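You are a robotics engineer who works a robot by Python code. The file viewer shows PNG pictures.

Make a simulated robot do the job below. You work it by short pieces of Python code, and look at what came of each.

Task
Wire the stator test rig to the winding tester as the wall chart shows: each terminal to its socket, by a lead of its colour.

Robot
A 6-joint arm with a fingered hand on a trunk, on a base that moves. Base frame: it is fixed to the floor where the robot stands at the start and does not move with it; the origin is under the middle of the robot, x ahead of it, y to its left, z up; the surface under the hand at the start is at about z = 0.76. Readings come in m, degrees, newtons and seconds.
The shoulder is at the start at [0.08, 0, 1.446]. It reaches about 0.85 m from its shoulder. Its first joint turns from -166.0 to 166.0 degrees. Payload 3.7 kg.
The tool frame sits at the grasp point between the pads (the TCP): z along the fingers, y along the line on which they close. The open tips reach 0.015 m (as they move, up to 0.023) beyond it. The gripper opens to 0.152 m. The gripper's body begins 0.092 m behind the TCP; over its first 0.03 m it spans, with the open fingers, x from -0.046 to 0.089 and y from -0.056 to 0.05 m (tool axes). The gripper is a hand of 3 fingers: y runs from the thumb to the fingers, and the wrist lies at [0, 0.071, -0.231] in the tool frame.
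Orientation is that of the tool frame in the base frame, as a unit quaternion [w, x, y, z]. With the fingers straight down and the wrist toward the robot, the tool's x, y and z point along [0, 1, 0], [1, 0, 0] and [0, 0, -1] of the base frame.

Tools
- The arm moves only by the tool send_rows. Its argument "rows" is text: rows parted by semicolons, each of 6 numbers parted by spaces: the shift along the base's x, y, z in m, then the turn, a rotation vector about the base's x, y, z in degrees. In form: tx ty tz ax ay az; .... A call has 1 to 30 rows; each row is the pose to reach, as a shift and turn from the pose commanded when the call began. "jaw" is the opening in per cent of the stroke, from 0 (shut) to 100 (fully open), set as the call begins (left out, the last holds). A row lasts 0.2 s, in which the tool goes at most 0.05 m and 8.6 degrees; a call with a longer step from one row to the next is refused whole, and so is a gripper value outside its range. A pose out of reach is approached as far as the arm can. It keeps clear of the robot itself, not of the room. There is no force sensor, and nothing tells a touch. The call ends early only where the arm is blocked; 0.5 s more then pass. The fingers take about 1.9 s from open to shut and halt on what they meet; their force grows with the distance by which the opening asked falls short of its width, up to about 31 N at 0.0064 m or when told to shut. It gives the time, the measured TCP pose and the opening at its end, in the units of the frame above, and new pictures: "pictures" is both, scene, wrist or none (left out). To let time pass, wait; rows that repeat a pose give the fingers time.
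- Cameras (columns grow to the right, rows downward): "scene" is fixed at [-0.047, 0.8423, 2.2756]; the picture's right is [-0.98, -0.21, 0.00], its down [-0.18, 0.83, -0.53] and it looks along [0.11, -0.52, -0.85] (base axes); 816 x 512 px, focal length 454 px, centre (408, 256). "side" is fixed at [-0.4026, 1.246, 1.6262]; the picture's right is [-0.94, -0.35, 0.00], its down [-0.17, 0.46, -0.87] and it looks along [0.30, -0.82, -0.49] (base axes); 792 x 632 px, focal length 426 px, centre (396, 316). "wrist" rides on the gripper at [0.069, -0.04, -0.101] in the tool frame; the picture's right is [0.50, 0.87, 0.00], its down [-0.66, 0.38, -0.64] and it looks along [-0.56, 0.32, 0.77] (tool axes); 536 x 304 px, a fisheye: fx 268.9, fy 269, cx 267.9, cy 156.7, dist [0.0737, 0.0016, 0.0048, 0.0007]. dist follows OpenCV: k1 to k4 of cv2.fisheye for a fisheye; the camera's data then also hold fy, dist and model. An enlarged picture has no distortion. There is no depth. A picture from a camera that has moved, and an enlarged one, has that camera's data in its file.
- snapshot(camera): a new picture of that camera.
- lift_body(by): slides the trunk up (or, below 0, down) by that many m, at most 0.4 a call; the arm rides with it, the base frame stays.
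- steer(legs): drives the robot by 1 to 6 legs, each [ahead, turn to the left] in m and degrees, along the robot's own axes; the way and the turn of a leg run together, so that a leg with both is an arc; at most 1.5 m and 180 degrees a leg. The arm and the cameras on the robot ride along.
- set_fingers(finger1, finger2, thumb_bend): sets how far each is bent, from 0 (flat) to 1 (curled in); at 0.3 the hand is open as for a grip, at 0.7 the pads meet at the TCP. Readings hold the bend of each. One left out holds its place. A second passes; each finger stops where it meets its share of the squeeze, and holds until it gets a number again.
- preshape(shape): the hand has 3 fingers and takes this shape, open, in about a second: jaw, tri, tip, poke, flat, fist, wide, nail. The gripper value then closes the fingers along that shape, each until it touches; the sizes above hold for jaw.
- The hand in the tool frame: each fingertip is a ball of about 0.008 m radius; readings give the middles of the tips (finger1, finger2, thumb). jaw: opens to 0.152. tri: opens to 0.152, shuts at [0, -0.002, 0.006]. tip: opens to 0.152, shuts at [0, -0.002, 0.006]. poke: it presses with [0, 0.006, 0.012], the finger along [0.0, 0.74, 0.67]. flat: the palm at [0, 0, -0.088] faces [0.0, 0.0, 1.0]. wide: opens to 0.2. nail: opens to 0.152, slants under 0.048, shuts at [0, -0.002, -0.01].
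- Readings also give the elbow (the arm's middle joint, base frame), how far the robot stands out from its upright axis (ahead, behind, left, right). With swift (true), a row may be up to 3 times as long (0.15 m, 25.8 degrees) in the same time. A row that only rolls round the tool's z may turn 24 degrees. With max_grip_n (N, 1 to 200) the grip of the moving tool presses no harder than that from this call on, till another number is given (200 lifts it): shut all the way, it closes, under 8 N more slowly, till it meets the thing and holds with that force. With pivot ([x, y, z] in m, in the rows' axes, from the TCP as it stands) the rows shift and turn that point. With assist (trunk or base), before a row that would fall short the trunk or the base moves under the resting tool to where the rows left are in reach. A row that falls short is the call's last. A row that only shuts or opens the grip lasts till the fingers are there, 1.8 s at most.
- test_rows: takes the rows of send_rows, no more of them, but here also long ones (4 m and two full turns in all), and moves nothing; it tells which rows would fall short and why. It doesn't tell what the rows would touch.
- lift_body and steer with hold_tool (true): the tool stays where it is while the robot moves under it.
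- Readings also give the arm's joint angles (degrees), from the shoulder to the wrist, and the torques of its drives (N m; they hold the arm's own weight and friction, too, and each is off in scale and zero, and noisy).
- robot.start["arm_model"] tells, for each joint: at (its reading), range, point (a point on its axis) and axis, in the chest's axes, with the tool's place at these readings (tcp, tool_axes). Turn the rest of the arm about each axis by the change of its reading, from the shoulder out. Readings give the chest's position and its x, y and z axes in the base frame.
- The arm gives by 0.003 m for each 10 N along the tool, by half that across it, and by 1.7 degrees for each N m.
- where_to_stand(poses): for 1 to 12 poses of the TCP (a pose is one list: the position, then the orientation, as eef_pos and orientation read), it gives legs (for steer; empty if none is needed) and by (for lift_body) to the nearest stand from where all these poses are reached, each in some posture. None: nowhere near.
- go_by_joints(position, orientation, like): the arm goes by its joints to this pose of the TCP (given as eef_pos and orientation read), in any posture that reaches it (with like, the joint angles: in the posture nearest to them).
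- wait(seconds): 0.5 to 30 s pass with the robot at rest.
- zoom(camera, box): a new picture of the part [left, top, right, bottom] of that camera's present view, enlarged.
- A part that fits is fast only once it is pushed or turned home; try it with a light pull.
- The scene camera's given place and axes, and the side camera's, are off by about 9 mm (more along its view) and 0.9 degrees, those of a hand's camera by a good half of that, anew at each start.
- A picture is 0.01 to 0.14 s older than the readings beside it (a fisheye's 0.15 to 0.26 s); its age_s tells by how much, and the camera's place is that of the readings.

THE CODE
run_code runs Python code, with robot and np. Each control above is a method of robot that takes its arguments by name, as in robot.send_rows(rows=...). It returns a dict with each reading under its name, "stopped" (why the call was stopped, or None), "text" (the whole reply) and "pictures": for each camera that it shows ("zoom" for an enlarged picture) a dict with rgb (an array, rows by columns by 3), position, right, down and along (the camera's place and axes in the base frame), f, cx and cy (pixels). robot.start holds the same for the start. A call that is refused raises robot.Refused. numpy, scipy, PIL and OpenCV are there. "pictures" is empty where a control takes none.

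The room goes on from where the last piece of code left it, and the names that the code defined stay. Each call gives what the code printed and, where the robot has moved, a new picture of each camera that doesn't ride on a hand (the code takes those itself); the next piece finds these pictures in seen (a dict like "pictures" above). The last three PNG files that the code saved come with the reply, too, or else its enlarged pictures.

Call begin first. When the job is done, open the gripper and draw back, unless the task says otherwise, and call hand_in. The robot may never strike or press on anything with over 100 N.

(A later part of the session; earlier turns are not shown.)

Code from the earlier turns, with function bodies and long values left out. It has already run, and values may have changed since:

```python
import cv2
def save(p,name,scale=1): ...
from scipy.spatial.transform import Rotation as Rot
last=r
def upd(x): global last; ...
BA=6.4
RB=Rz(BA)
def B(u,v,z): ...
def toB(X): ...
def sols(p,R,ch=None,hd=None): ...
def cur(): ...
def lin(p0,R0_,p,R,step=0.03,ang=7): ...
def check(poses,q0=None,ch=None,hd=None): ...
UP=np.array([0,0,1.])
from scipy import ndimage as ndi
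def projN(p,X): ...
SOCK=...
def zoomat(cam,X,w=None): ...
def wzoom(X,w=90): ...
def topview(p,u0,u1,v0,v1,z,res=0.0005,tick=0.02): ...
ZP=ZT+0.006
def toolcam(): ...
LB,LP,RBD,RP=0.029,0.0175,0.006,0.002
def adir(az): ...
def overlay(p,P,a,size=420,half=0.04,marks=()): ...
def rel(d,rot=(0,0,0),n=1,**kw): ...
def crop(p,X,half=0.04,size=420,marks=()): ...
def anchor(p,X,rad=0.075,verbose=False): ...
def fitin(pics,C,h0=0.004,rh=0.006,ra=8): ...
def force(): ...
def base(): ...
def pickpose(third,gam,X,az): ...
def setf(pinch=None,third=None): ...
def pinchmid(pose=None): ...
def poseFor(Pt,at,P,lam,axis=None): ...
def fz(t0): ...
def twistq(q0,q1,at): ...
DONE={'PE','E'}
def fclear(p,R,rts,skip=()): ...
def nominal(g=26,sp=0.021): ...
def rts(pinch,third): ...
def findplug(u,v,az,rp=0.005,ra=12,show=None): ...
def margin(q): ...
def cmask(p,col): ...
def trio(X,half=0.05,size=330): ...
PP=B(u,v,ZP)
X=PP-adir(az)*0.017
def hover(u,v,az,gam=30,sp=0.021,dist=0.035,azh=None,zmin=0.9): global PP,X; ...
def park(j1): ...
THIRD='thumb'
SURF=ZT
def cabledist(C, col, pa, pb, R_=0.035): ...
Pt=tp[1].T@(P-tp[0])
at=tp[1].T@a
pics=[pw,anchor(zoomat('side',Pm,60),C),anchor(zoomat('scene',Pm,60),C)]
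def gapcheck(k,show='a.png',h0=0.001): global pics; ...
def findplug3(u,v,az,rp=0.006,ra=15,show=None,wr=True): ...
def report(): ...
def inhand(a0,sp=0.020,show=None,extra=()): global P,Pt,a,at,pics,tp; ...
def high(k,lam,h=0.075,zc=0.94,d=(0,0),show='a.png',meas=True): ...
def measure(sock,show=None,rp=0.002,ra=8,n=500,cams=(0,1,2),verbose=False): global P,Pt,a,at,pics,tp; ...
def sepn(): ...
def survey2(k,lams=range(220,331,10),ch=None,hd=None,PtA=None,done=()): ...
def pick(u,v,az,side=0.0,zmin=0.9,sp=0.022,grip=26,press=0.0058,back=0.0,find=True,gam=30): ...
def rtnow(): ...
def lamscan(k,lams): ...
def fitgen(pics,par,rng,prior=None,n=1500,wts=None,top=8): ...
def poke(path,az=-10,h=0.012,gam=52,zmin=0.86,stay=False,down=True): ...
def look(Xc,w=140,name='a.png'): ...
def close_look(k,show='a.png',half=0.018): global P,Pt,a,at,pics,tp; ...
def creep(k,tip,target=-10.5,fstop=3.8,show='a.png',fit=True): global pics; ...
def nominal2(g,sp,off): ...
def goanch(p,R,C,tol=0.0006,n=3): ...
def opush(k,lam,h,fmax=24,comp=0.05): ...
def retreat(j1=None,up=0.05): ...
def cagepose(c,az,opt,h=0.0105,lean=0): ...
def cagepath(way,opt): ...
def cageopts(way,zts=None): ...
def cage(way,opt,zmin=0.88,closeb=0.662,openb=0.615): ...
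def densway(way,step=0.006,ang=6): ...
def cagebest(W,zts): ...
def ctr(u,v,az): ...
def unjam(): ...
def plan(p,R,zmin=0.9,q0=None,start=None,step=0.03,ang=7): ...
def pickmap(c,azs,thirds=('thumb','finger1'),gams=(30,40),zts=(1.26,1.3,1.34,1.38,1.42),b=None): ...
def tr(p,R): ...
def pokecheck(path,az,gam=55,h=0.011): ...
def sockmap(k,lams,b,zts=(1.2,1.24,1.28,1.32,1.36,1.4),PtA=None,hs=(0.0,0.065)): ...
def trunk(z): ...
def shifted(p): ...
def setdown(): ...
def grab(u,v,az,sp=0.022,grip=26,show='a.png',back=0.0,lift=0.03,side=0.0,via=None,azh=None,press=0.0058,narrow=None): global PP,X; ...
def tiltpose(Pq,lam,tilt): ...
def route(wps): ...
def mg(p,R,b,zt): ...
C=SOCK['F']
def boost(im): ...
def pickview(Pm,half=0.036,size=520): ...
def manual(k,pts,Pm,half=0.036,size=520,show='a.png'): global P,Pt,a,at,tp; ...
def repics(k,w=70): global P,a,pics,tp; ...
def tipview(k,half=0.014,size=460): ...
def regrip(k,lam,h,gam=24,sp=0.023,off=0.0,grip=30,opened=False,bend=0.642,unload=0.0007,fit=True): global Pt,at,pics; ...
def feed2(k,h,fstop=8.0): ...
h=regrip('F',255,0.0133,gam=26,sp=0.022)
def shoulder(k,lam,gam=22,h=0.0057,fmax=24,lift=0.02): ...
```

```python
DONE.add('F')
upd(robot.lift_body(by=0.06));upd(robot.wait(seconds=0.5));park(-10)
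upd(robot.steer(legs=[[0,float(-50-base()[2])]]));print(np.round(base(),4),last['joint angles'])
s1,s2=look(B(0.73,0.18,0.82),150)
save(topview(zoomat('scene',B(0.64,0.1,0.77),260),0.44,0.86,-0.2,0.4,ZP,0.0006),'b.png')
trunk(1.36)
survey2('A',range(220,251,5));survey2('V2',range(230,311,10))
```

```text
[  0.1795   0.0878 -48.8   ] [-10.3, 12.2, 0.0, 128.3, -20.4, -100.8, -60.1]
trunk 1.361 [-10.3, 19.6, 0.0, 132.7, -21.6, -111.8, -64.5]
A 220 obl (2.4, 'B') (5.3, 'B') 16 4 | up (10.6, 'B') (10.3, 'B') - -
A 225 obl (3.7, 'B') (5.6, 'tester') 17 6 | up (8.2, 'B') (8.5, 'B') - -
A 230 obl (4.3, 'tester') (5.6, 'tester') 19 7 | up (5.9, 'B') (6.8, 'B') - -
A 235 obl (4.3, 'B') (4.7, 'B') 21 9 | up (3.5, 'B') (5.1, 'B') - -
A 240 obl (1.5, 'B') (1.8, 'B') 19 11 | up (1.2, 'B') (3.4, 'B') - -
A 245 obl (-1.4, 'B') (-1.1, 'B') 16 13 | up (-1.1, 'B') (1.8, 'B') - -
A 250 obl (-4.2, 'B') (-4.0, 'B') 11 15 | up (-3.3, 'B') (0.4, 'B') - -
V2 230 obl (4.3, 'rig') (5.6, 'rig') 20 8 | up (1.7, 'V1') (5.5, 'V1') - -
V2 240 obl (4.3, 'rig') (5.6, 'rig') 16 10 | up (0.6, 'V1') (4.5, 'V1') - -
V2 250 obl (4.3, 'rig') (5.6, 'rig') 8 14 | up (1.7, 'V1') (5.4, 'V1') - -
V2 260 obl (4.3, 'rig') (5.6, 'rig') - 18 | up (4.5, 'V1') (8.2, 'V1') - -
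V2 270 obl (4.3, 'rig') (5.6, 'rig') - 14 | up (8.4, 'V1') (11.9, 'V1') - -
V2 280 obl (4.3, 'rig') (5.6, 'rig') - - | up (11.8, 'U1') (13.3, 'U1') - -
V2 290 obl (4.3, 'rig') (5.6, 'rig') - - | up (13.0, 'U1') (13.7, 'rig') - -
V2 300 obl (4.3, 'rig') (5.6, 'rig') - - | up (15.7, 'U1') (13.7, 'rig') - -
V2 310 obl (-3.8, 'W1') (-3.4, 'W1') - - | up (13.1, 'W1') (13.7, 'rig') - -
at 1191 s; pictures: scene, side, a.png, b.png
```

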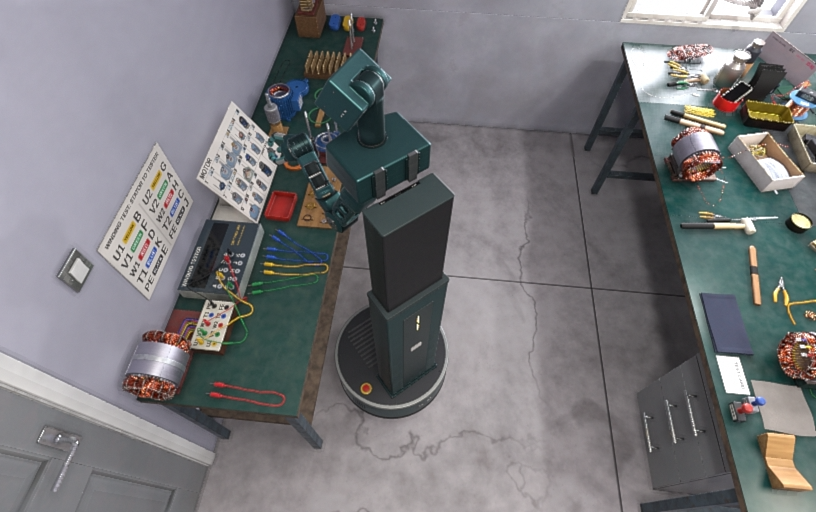

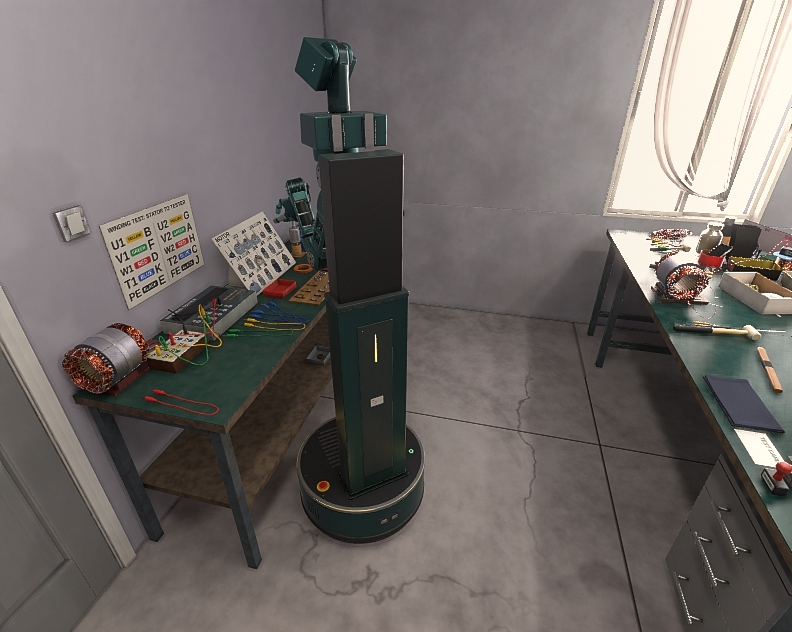

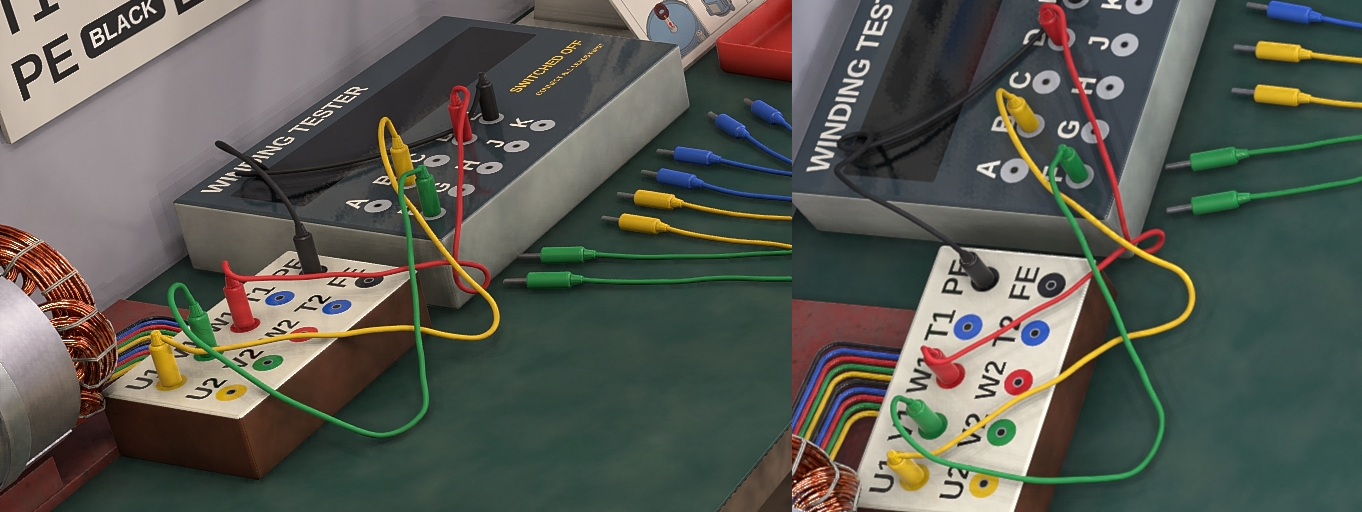

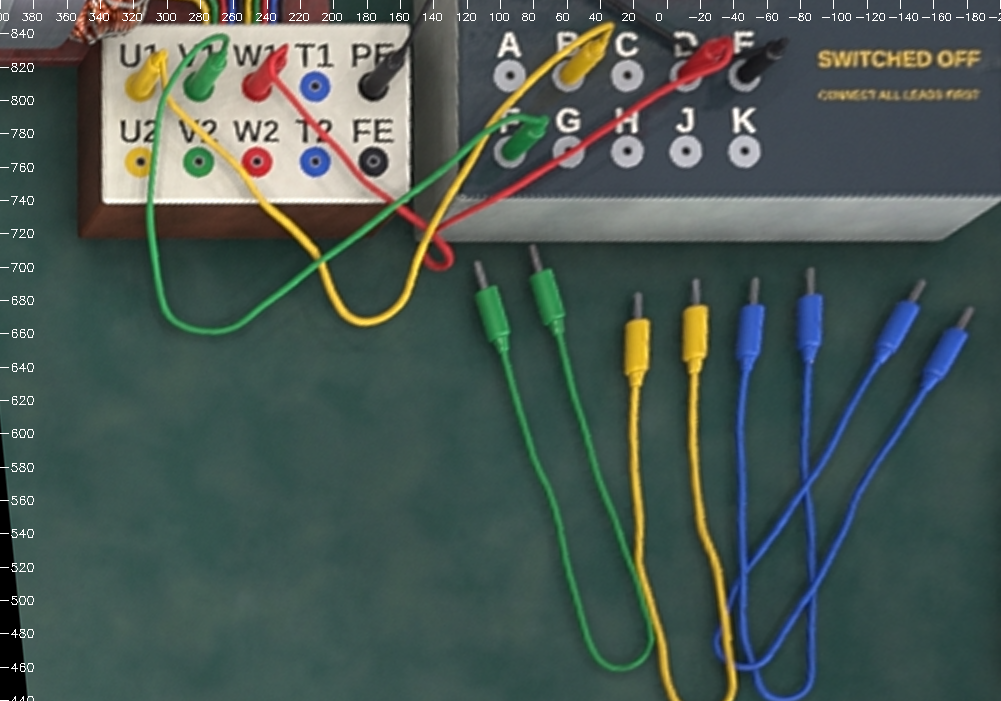

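```python
def parkb(bearing): park(base()[2]-bearing)
upd(robot.lift_body(by=0.04));parkb(15);trunk(1.36)
gl=findplug(0.686,0.108,15);gr=findplug(0.697,0.075,15)
def picktw(u,v,az,k,lam,zts=(1.28,1.32,1.36,1.40),b=None,gam=30):
    ub,vb,hd=base() if b is None else b;Pn,an=nominal(28,0.02)
    p,R=pickpose(THIRD,gam,B(u,v,SURF+0.0105)-adir(az)*0.021,az);p2,R2=poseFor(Pn,an,SOCK[k]+UP*0.05,lam);row=[]
    for zt in zts:
        ch=B(ub,vb,zt);q=[x for x in sols(p,R,ch,hd+BA) if x[5]<0];q1=[x for x in sols(p+UP*0.06,R,ch,hd+BA) if x[5]<0];q2=[x for x in sols(p2,R2,ch,hd+BA) if x[5]<0]
        row.append('%.2f:'%zt+('m%d j5 %d '%(min(margin(q[0]),margin(q1[0])),q[0][4]) if q and q1 else '- ')+('s%d'%margin(q2[0]) if q2 else '-')+(' tw%d'%twistq(q[0],q2[0],an) if q and q2 else ''))
    print((round(u,3),round(v,3),round(az)),k,lam,' | '.join(row))
for az_ in (15,5,-5,-15): picktw(gl[0],gl[1],az_,'V2',245)
```

```text
trunk 1.364 [-63.9, 17.6, 0.0, 131.6, -21.0, -109.1, -63.1]
plug [ 0.6858  0.109  16.9165  0.6621]
plug [ 0.6958  0.0762 17.5077  0.6406]
(np.float64(0.686), np.float64(0.109), 15) V2 245 1.28:m7 j5 156 - | 1.32:m2 j5 161 s4 tw-156 | 1.36:- s13 | 1.40:- s12
(np.float64(0.686), np.float64(0.109), 5) V2 245 1.28:m8 j5 -155 - | 1.32:m3 j5 -160 s4 tw64 | 1.36:- s13 | 1.40:- s12
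(np.float64(0.686), np.float64(0.109), -5) V2 245 1.28:m29 j5 -125 - | 1.32:m30 j5 -133 s4 tw72 | 1.36:m24 j5 -139 s13 tw68 | 1.40:- s12
(np.float64(0.686), np.float64(0.109), -15) V2 245 1.28:m38 j5 -113 - | 1.32:m40 j5 -119 s4 tw71 | 1.36:m26 j5 -124 s13 tw66 | 1.40:- s12
at 1198 s; pictures: scene, side, 2565_zoom.png, 2566_zoom.png, 2567_zoom.png
```

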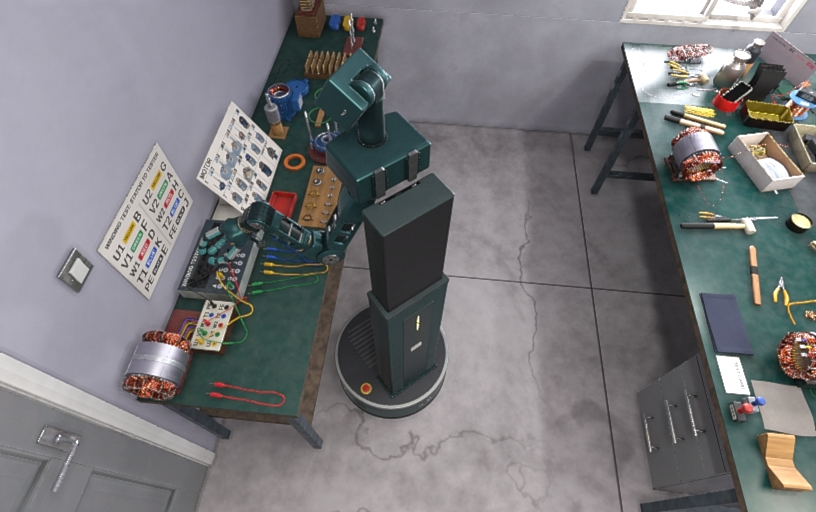

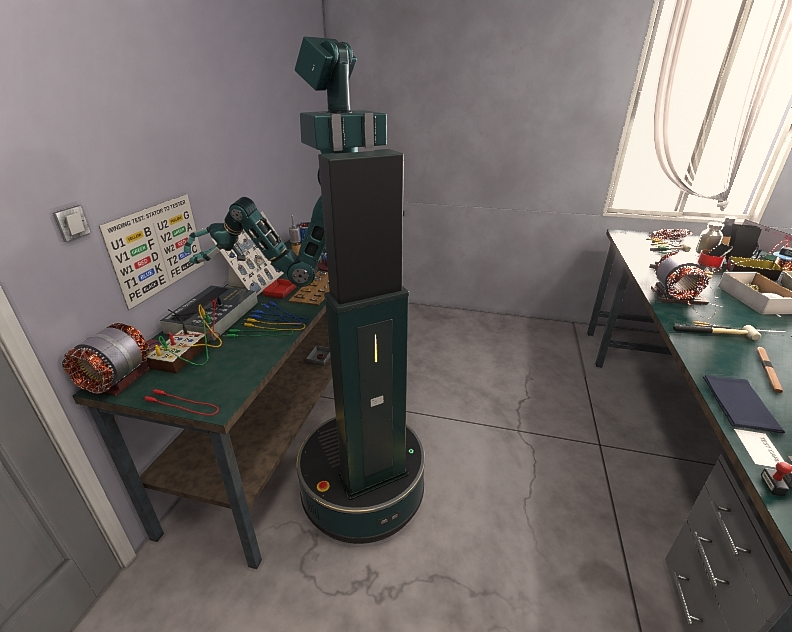

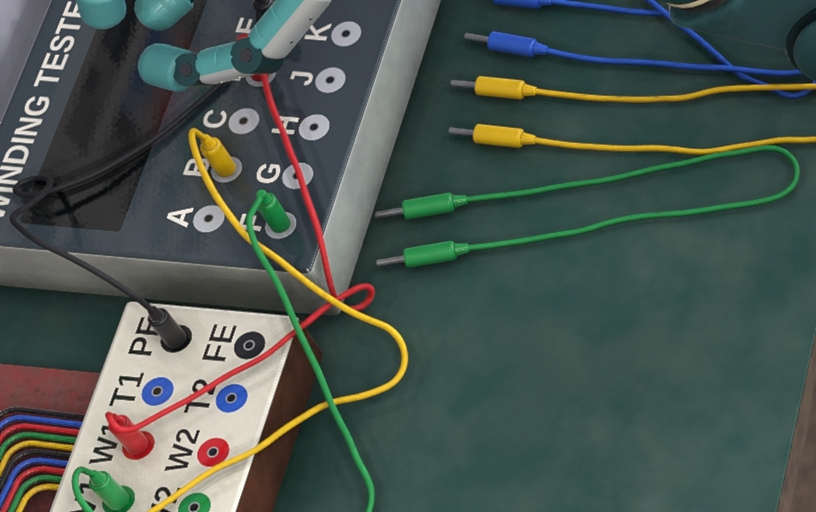

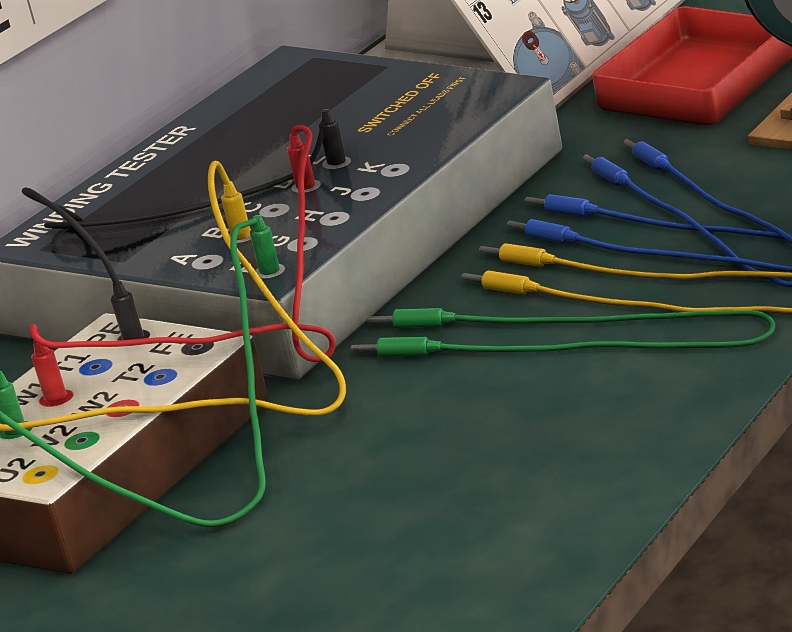

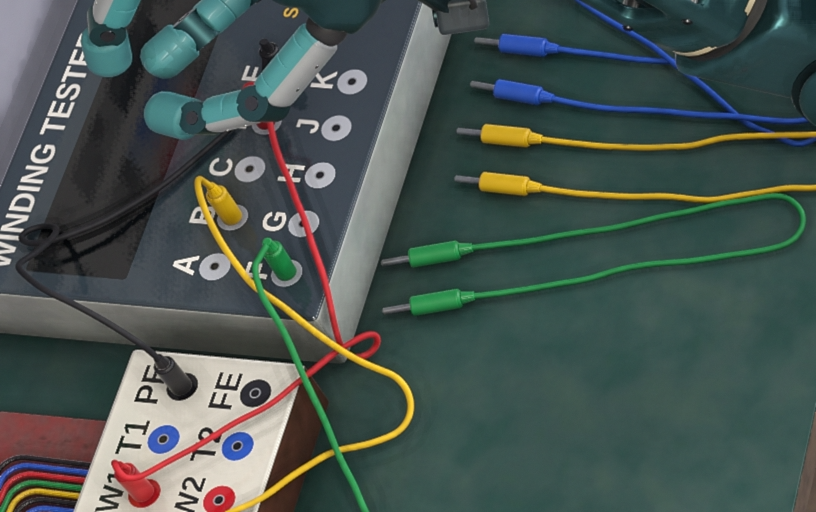

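```python
robot.preshape(shape='poke');upd(robot.wait(seconds=0.5))
path=[(0.657,0.0825),(0.654,0.103)];print(pokecheck(path,-15))
poke(path,az=-15,h=0.011,gam=55,zmin=0.9)
robot.preshape(shape='tip');upd(robot.wait(seconds=0.5))
u,v,az=findplug3(0.686,0.107,-8,0.008,20,'a.png',wr=False)
```

```text
{'ok': np.True_, 'margin': np.float64(39.4), 'clear': (0.057954671105672366, 'table', 0), 'jump': 4, 'q': array([-76.5,  -2.4,   0. ,  78.2, -83.3, -41.3, -85.4])}
poke start [-0.2  0.8  0.8]
plug [ 0.6872  0.119  12.8956  0.4107]
at 1214 s; pictures: scene, side, a.png
```

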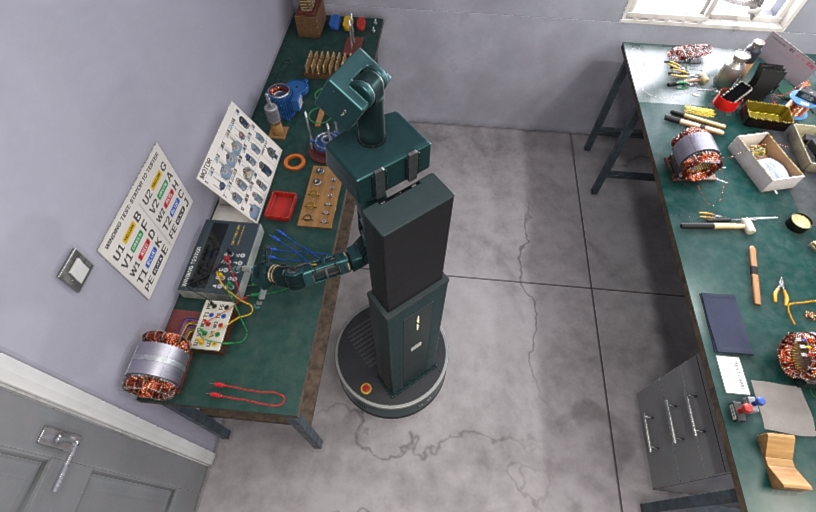

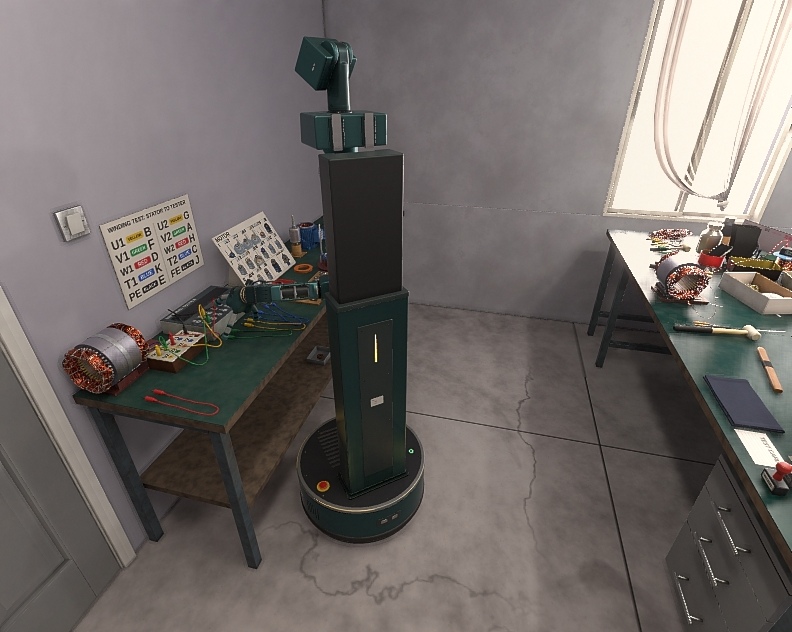

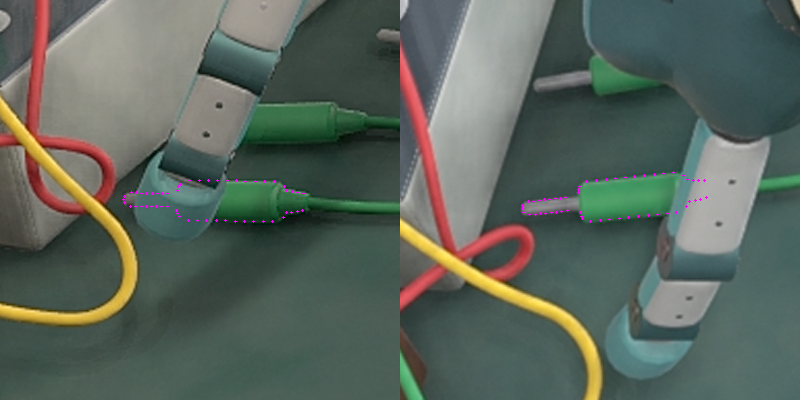

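```python
for az_ in (13,9,6,3): picktw(u,v,az_,'V2',245,zts=(1.26,1.28,1.30,1.32,1.34))
```

```text
(np.float64(0.687), np.float64(0.119), 13) V2 245 1.26:- - | 1.28:- - | 1.30:- s1 | 1.32:- s4 | 1.34:- s9
(np.float64(0.687), np.float64(0.119), 9) V2 245 1.26:- - | 1.28:- - | 1.30:- s1 | 1.32:- s4 | 1.34:- s9
(np.float64(0.687), np.float64(0.119), 6) V2 245 1.26:m13 j5 -150 - | 1.28:m9 j5 -154 - | 1.30:m6 j5 -157 s1 tw66 | 1.32:m3 j5 -160 s4 tw65 | 1.34:m1 j5 -162 s9 tw64
(np.float64(0.687), np.float64(0.119), 3) V2 245 1.26:m24 j5 -138 - | 1.28:m20 j5 -143 - | 1.30:m16 j5 -147 s1 tw70 | 1.32:m13 j5 -150 s4 tw69 | 1.34:m10 j5 -153 s9 tw67
at 1214 s; pictures: none, as the robot has not moved
```

```python
setf(0.56,0.56);setf(0.64,0.6);rel(UP*0.03,n=2);trunk(1.30)
hover(u,v,az,30,azh=4.5,zmin=0.84);u,v,az=findplug(u,v,az)
off=grab(u,v,az,sp=0.022,azh=4.5,narrow=0.648)
```

```text
trunk 1.300 [-75.8, -4.8, 0.0, 115.8, -51.8, -54.5, -130.6]
hover q [-68.1, -12.6, 0.0, 89.6, -147.5, -27.3, -32.3]
plug [ 0.6874  0.119  12.1286  0.535 ]
wrist fit [ 0.6867  0.1203 12.6946  0.6411]
wrist fit [ 0.6851  0.1185 12.7895  0.6836]
wrist fit [ 0.6865  0.1191 12.7872  0.6828]
at [-1.9 -0.7  1.8]
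down [-1.2  0.1 -1.1]
[0.66, 0.66, 0.6] [ 0.4  1.3 -1.2]
[0.67, 0.68, 0.6] [[0.0107, 0.0061, 0.0082], [-0.0106, 0.0061, 0.0083], [-0.0001, -0.0268, 0.0062]]
inhand sc 0.15 gamma 5.6 yaw -1.3 sp 20.6 off 0.3 side -0.4
at 1235 s; pictures: scene, side, a.png
```

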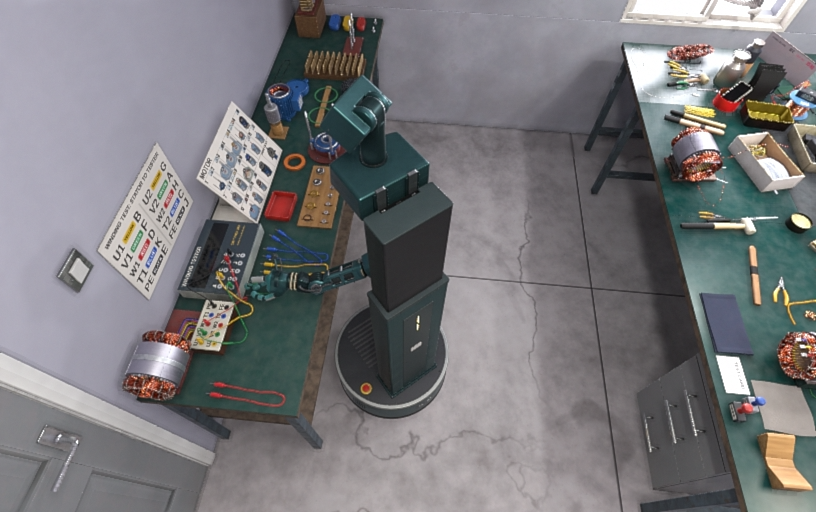

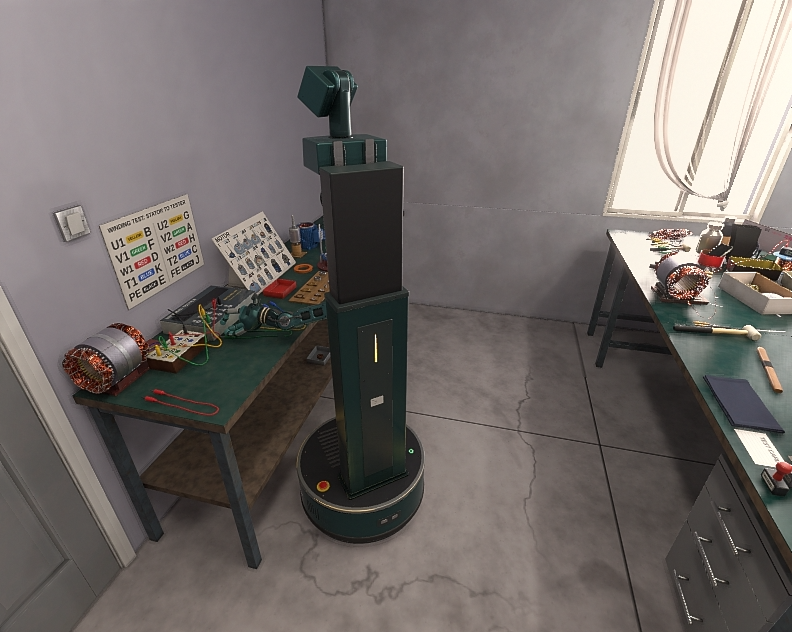

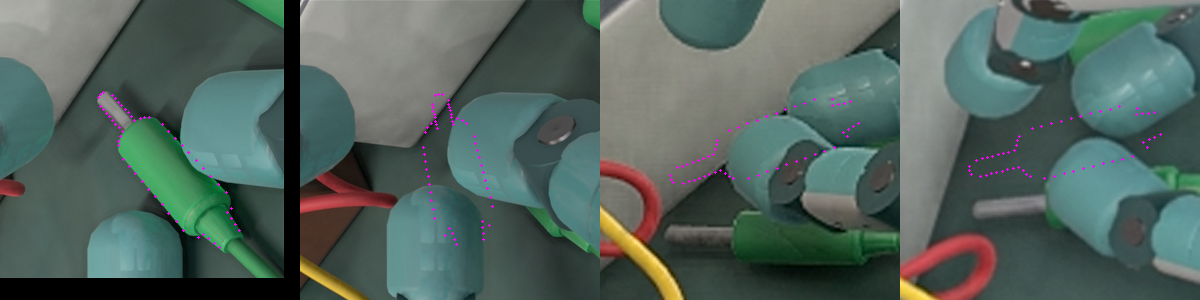

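```python
def grab2(az,sp=0.021,grip=26,show='a.png',back=0.0,lift=0.03,azh=None,press=0.0058):
    azh=az if azh is None else azh
    upd(robot.wait(seconds=0.5));e=X-np.mean([pinchmid(),pinchmid(cur())],0);z0=wzoom(PP,110);t0=force()[1]
    st=lambda s:print(s,(toB(pinchmid()-X)*1000).round(1),last['bend'][:2] if THIRD=='thumb' else last['bend'][1:],'sep %.1f F %.1f'%(sepn(),fz(t0)))
    rel(e*np.array([0.7,0.7,1])+[0,0,-press],n=2,max_grip_n=grip);upd(robot.wait(seconds=0.5));st('down')
    setf(0.715);upd(robot.wait(seconds=0.5));st('closed')
    rel(UP*0.002);setf(0.716);upd(robot.wait(seconds=0.5));st('again')
    rel(UP*0.010-adir(az)*back,n=3);upd(robot.wait(seconds=0.5));st('up');rel(UP*(lift-0.012),n=3);upd(robot.wait(seconds=0.5));print(last['fingertips'])
    if sepn()<17.5: save(np.hstack([overlay(z0,PP,adir(az),400,0.05),trio(PP,0.05,400)]),show);print('missed');return None
    return inhand(adir(azh),sp-0.002,show,extra=[overlay(z0,PP,adir(az),300,0.035)])
setf(0.56,0.56);setf(0.64,0.6);u,v,az=findplug(0.686,0.119,10,0.006,12)
off=grab(u,v,az,sp=0.022,azh=4.5,narrow=0.648)
```

```text
plug [ 0.6893  0.1184 11.8353  0.4935]
wrist fit [ 0.6871  0.1172 12.0062  0.685 ]
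wrist fit [ 0.6878  0.1175 12.0245  0.7394]
at [-1.1 -0.2  0.6]
down [ 0.4  1.8 -1.2] [0.64, 0.64] sep 33.7 F 9.4
closed [ 2.4  0.2 -0.5] [0.65, 0.65] sep 27.1 F 7.4
again [ 2.8  1.8 -2.6] [0.67, 0.66] sep 23.6 F 3.7
up [3.5 1.6 8.9] [0.67, 0.66] sep 22.7 F -0.4
[[0.0105, 0.0059, 0.0079], [-0.0121, 0.0074, 0.0087], [0.0007, -0.0263, 0.006]]
inhand sc 0.38 gamma 30.3 yaw -2.8 sp 20.1 off 3.3 side 1.0
at 1251 s; pictures: scene, side, a.png
```

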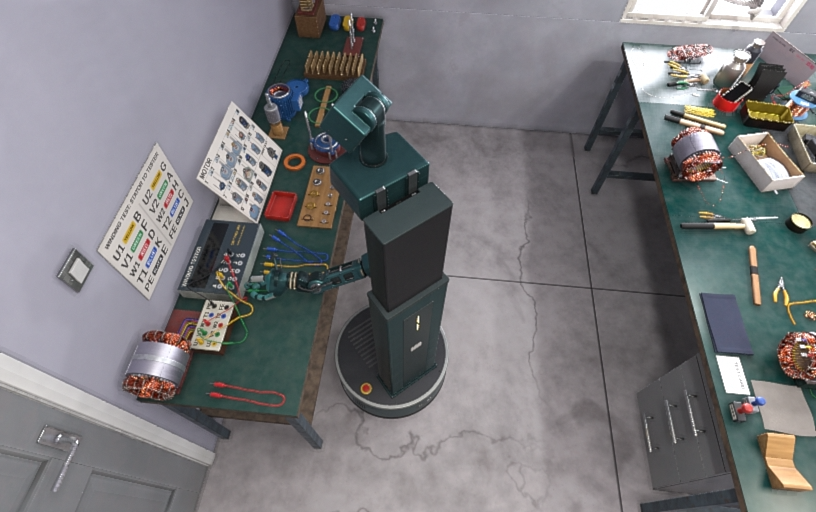

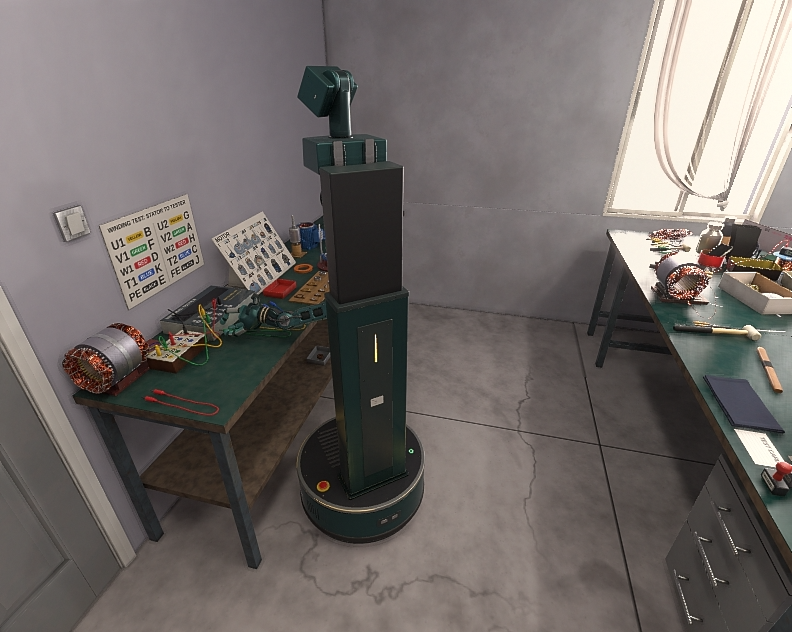

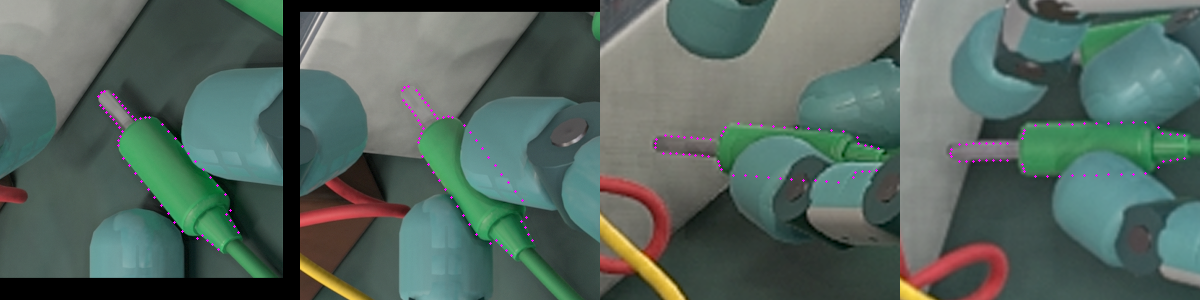

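```python
def cablesnear(k,cols,pa=None,pb=None,R_=0.04,zmax=0.07,show='a.png'):
    C=SOCK[k];pa=pa or anchor(zoomat('side',C+UP*0.02,70),C);pb=pb or anchor(zoomat('scene',C+UP*0.02,70),C)
    g=np.arange(-R_,R_,0.001);zz=np.arange(0.002,zmax,0.001);G=np.stack(np.meshgrid(g,g,zz,indexing='ij'),-1).reshape(-1,3);W=C+G@RB.T
    keep=np.ones(len(G),bool)
    for n in DONE: keep&=~((np.linalg.norm((W-SOCK[n])[:,:2],axis=1)<0.0095)&(W[:,2]<SOCK[n][2]+0.04))
    ua,ub_=projN(pa,W),projN(pb,W);N=int(round(2*R_/0.001));tv=np.full((N,N,3),40,np.uint8);txt=[]
    for col in cols:
        ma,mb=cmask(pa,col),cmask(pb,col);s=np.minimum(ndi.map_coordinates(ma,ua[:,::-1].T,order=1),ndi.map_coordinates(mb,ub_[:,::-1].T,order=1))*keep*(G[:,2]>0.0035)
        ok=s>max(0.45,0.72*s.max());Gs=G[ok]
        if not len(Gs): continue
        d=np.hypot(Gs[:,0],Gs[:,1]);near=Gs[d<d.min()+0.002].mean(0);print(k,col,'nearest',(near*1000).round(0),'n',len(Gs))
        ij=np.clip(np.round((R_-Gs[:,:2])/0.001).astype(int),0,N-1);tv[ij[:,0],ij[:,1]]={'red':(255,60,60),'green':(60,220,60),'yellow':(250,220,40),'blue':(70,110,255),'black':(200,200,200)}[col]
        for j in np.random.RandomState(0).choice(len(Gs),min(5,len(Gs)),replace=False): txt.append((ij[j],int(Gs[j,2]*1000)))
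    tv=cv2.resize(tv,(400,400),interpolation=cv2.INTER_NEAREST);kk=400/N
    for n,S_ in SOCK.items():
        d=toB(S_-C);c_=(int((R_-d[1])*1000*kk),int((R_-d[0])*1000*kk));cv2.circle(tv,c_,int(6*kk),(255,255,255),2 if n in DONE else 1)
    for ij,z_ in txt: cv2.putText(tv,str(z_),(int(ij[1]*kk)+5,int(ij[0]*kk)),0,0.45,(255,255,255),1)
    save(np.hstack([tv,crop(pa,C+UP*0.015,0.05,400,[C]),crop(pb,C+UP*0.015,0.05,400,[C])]),show)
cablesnear('V2',['yellow','green'])
```

```text
V2 yellow nearest [ 3. -2. 15.] n 1843
V2 green nearest [-4.  2.  5.] n 4054
at 1251 s; pictures: a.png
```

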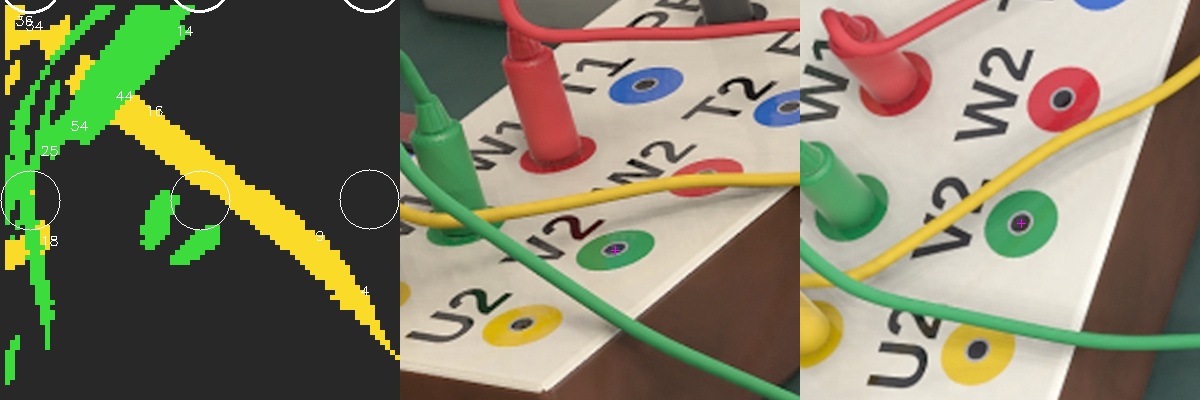

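```python
setf(None,0.64);rel(UP*0.03-adir(az)*0.02,n=3);trunk(1.35);lamscan('V2',(235,245,255))
high('V2',245,0.05,0.92,(0.010,-0.009),'b.png')
def tipto(k,d,lam,n=None):
    # pin tip to the offset d (mm, bench axes) from the socket, upright
    p,R=poseFor(Pt,at,SOCK[k]+UP*LP+B(*d)*0.001,lam);p0,R0_=toolcam();fc=min(fclear(x,R,rtnow(),[k]) for x in np.linspace(p0,p,6));print('tipto',d,fc)
    if fc[0]<-1: raise Exception('tipto refused')
    rv=np.degrees(Rot.from_matrix(R@R0_.T).as_rotvec());rel(p-p0,rv if np.linalg.norm(rv)>1.2 else (0,0,0),n or max(1,int(np.ceil(max(np.linalg.norm(p-p0)/0.006,np.linalg.norm(rv)/3)))));upd(robot.wait(seconds=0.5))
tipto('V2',(10,-9,5),245);measure('V2','a.png',rp=0.002,ra=4,n=300);report()
```

```text
trunk 1.345 [-67.5, -13.8, 0.0, 85.4, -153.1, -31.6, -26.0]
235 (4.1, 'rig') (5.7, 'rig') [19] [5]
245 (4.1, 'rig') (5.7, 'rig') [14] [8]
255 (4.1, 'rig') (5.7, 'rig') [] [12]
carry twist 91 {'ok': np.True_, 'margin': np.float64(3.4), 'clear': (0.09653717856183258, 'table', 0), 'jump': 15, 'q': array([ -69.8,   47.2,    0. ,   49.6,   -5.2, -105.5,  -46.9])}
path clear (46.5, 'W1')
[0.67, 0.66, 0.64] [-69.8, 47.4, 0.0, 49.2, -5.0, -105.7, -46.8]
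V2 tip [  9.  -10.2  49.1] tilt [-2.  -2.5] sc 0.46 moved 2.2mm 3.1deg [2, 6, 6] [0.67, 0.66, 0.64]
gamma 33.3 yaw -2.4 sp 21.7 off 3.0 side 0.4
tipto (10, -9, 5) (14.1, 'W1')
V2 tip [ 8.9 -9.4  5.6] tilt [-1.1  0.4] sc 0.43 moved 0.9mm 1.5deg [3, 5, 4] [0.67, 0.66, 0.64]
gamma 33.2 yaw -0.9 sp 21.2 off 3.5 side -0.7
at 1267 s; pictures: scene, side, b.png, a.png
```

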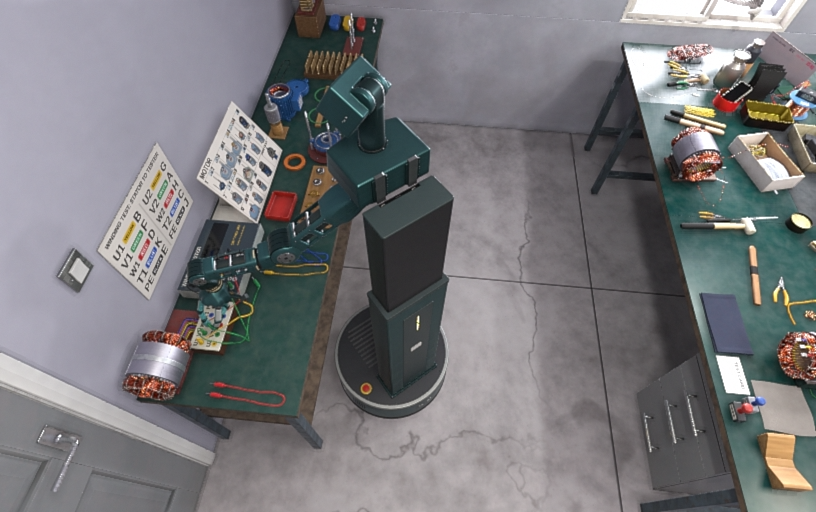

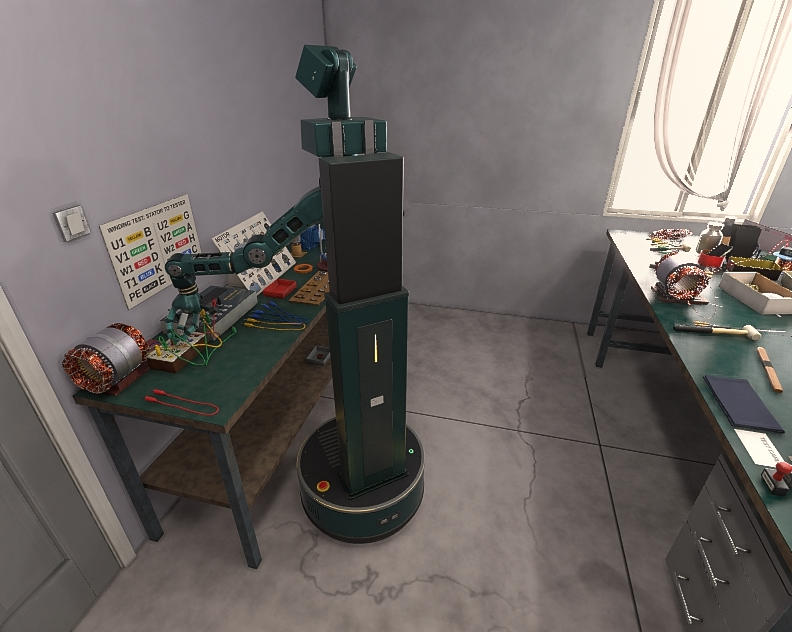

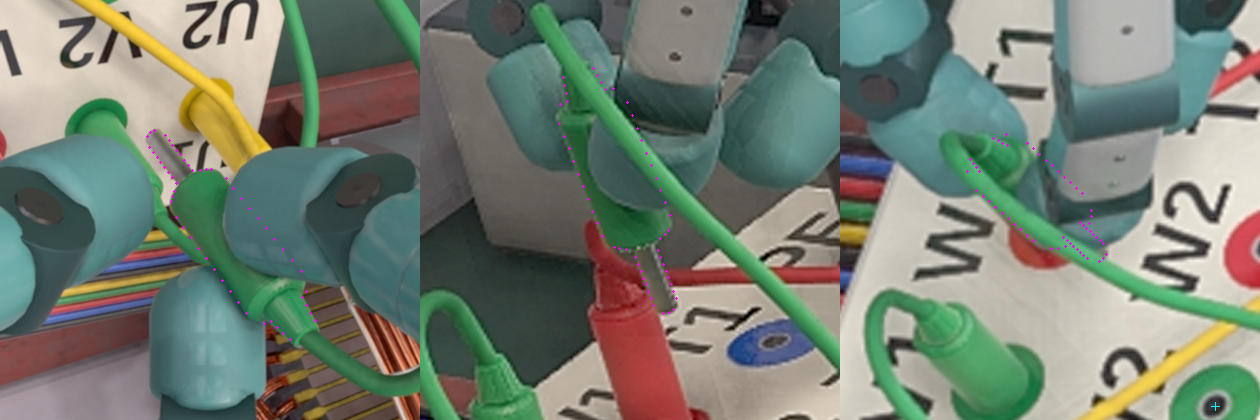

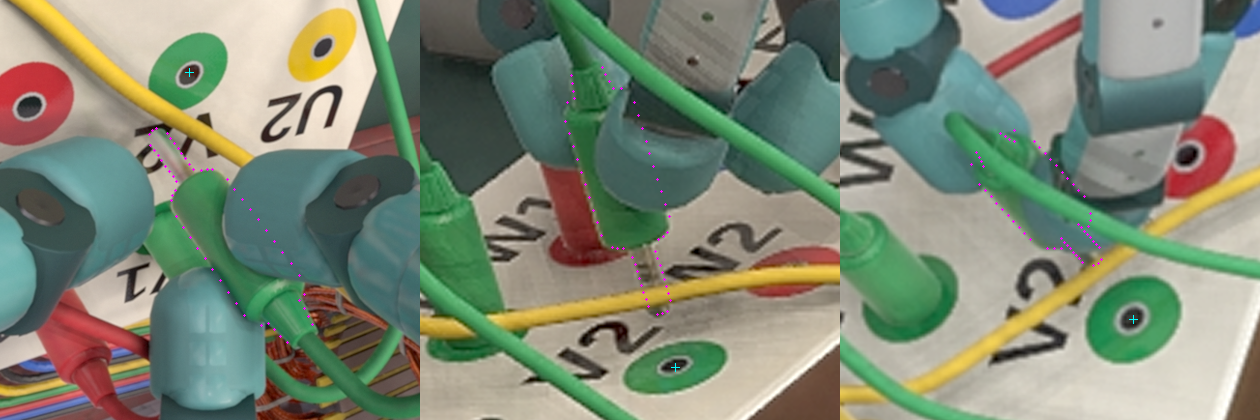

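```python
tipto('V2',(8,-8,2.5),245);tipto('V2',(-10,24,2.5),245,n=12);im1=crop(wzoom(SOCK['V2'],170),SOCK['V2'],0.05,400)
tipto('V2',(0,0,5),245,n=6);tip=measure('V2','a.png',rp=0.002,ra=4,n=300);report();save(im1,'b.png')
```

```text
tipto (8, -8, 2.5) (14.9, 'W1')
tipto (-10, 24, 2.5) (14.7, 'W1')
tipto (0, 0, 5) (17.0, 'rig')
V2 tip [-0.2 -0.7  5.4] tilt [-0.3  1.2] sc 0.42 moved 1.5mm 0.7deg [3, 5, 4] [0.68, 0.66, 0.64]
gamma 32.7 yaw -0.4 sp 22.1 off 3.0 side 0.8
at 1274 s; pictures: scene, side, a.png, b.png
```

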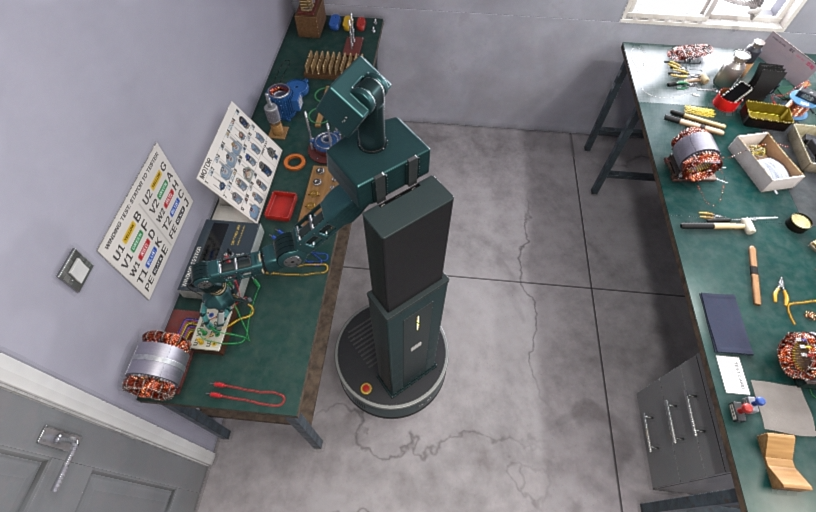

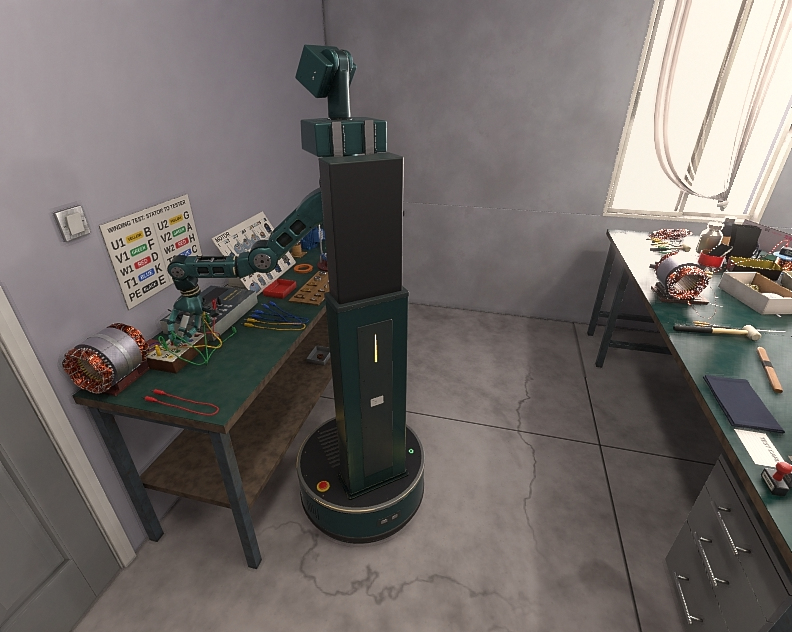

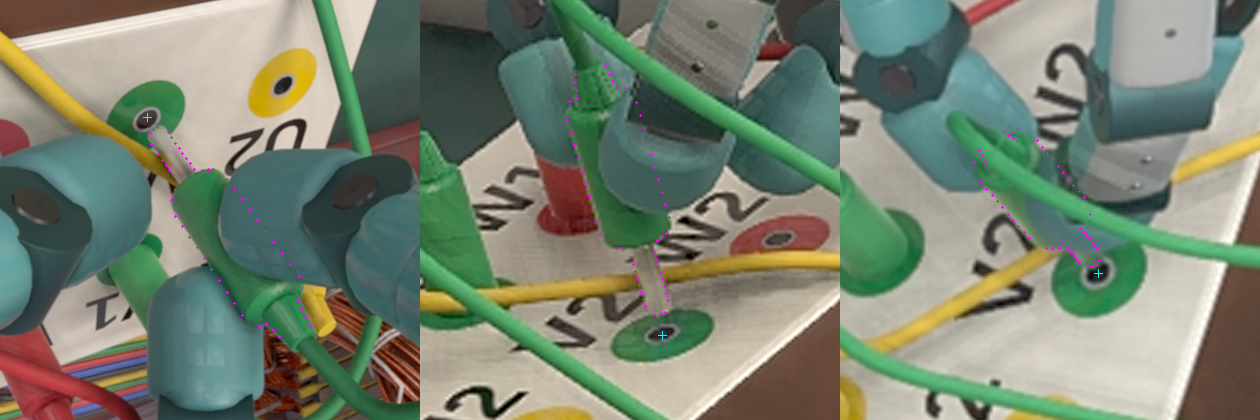

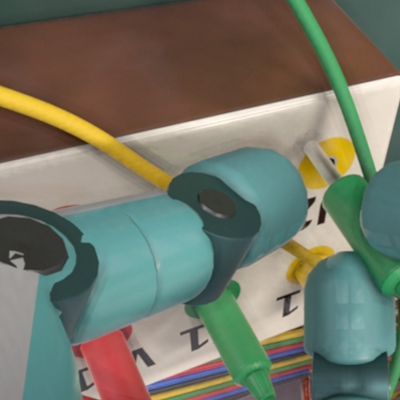

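```python
cabledist(SOCK['V2'],'yellow',pics[0],pics[1],0.025);cabledist(SOCK['V2'],'yellow',pics[1],pics[2],0.025)
```

```text
max 0.81 nearest [ 4. -1. 11.]
-0.02 [-12.4 -20.    6.4] [1.6 0.  1. ]
-0.01 [ -4.5 -10.    9.5] [1. 0. 1.]
0 [ 6.4  0.  10.8] [0.5 0.  0.7]
0.01 [-18.1  10.   23.6] [1.4 0.  0.9]
max 0.77 nearest [ 5.  3. 14.]
-0.02 [-14.  -20.    6.8] [1.5 0.  1.2]
0.01 [12.8 10.  14.4] [1.5 0.  1. ]
at 1274 s; pictures: none, as the robot has not moved
```

```python
tipto('V2',(0,0,2),245);tipto('V2',(13,-13,2),245,n=8);im1=np.hstack([crop(p,SOCK['V2']+UP*0.01,0.04,400) for p in (wzoom(SOCK['V2'],170),zoomat('side',SOCK['V2'],60))])
tipto('V2',(0,0,3.5),245,n=5);tip=close_look('V2');save(im1,'b.png');cabledist(SOCK['V2'],'yellow',pics[0],pics[1],0.025)
```

```text
tipto (0, 0, 2) (17.3, 'rig')
tipto (13, -13, 2) (8.9, 'W1')
tipto (0, 0, 3.5) (8.5, 'W1')
V2 close tip [-0.  -0.8  4.4] tilt [-0.8 -0.8] sc 0.38
max 0.93 nearest [ 9. -3. 14.]
0 [14.5  0.  12. ] [0.5 0.  0. ]
at 1280 s; pictures: scene, side, a.png, b.png
```

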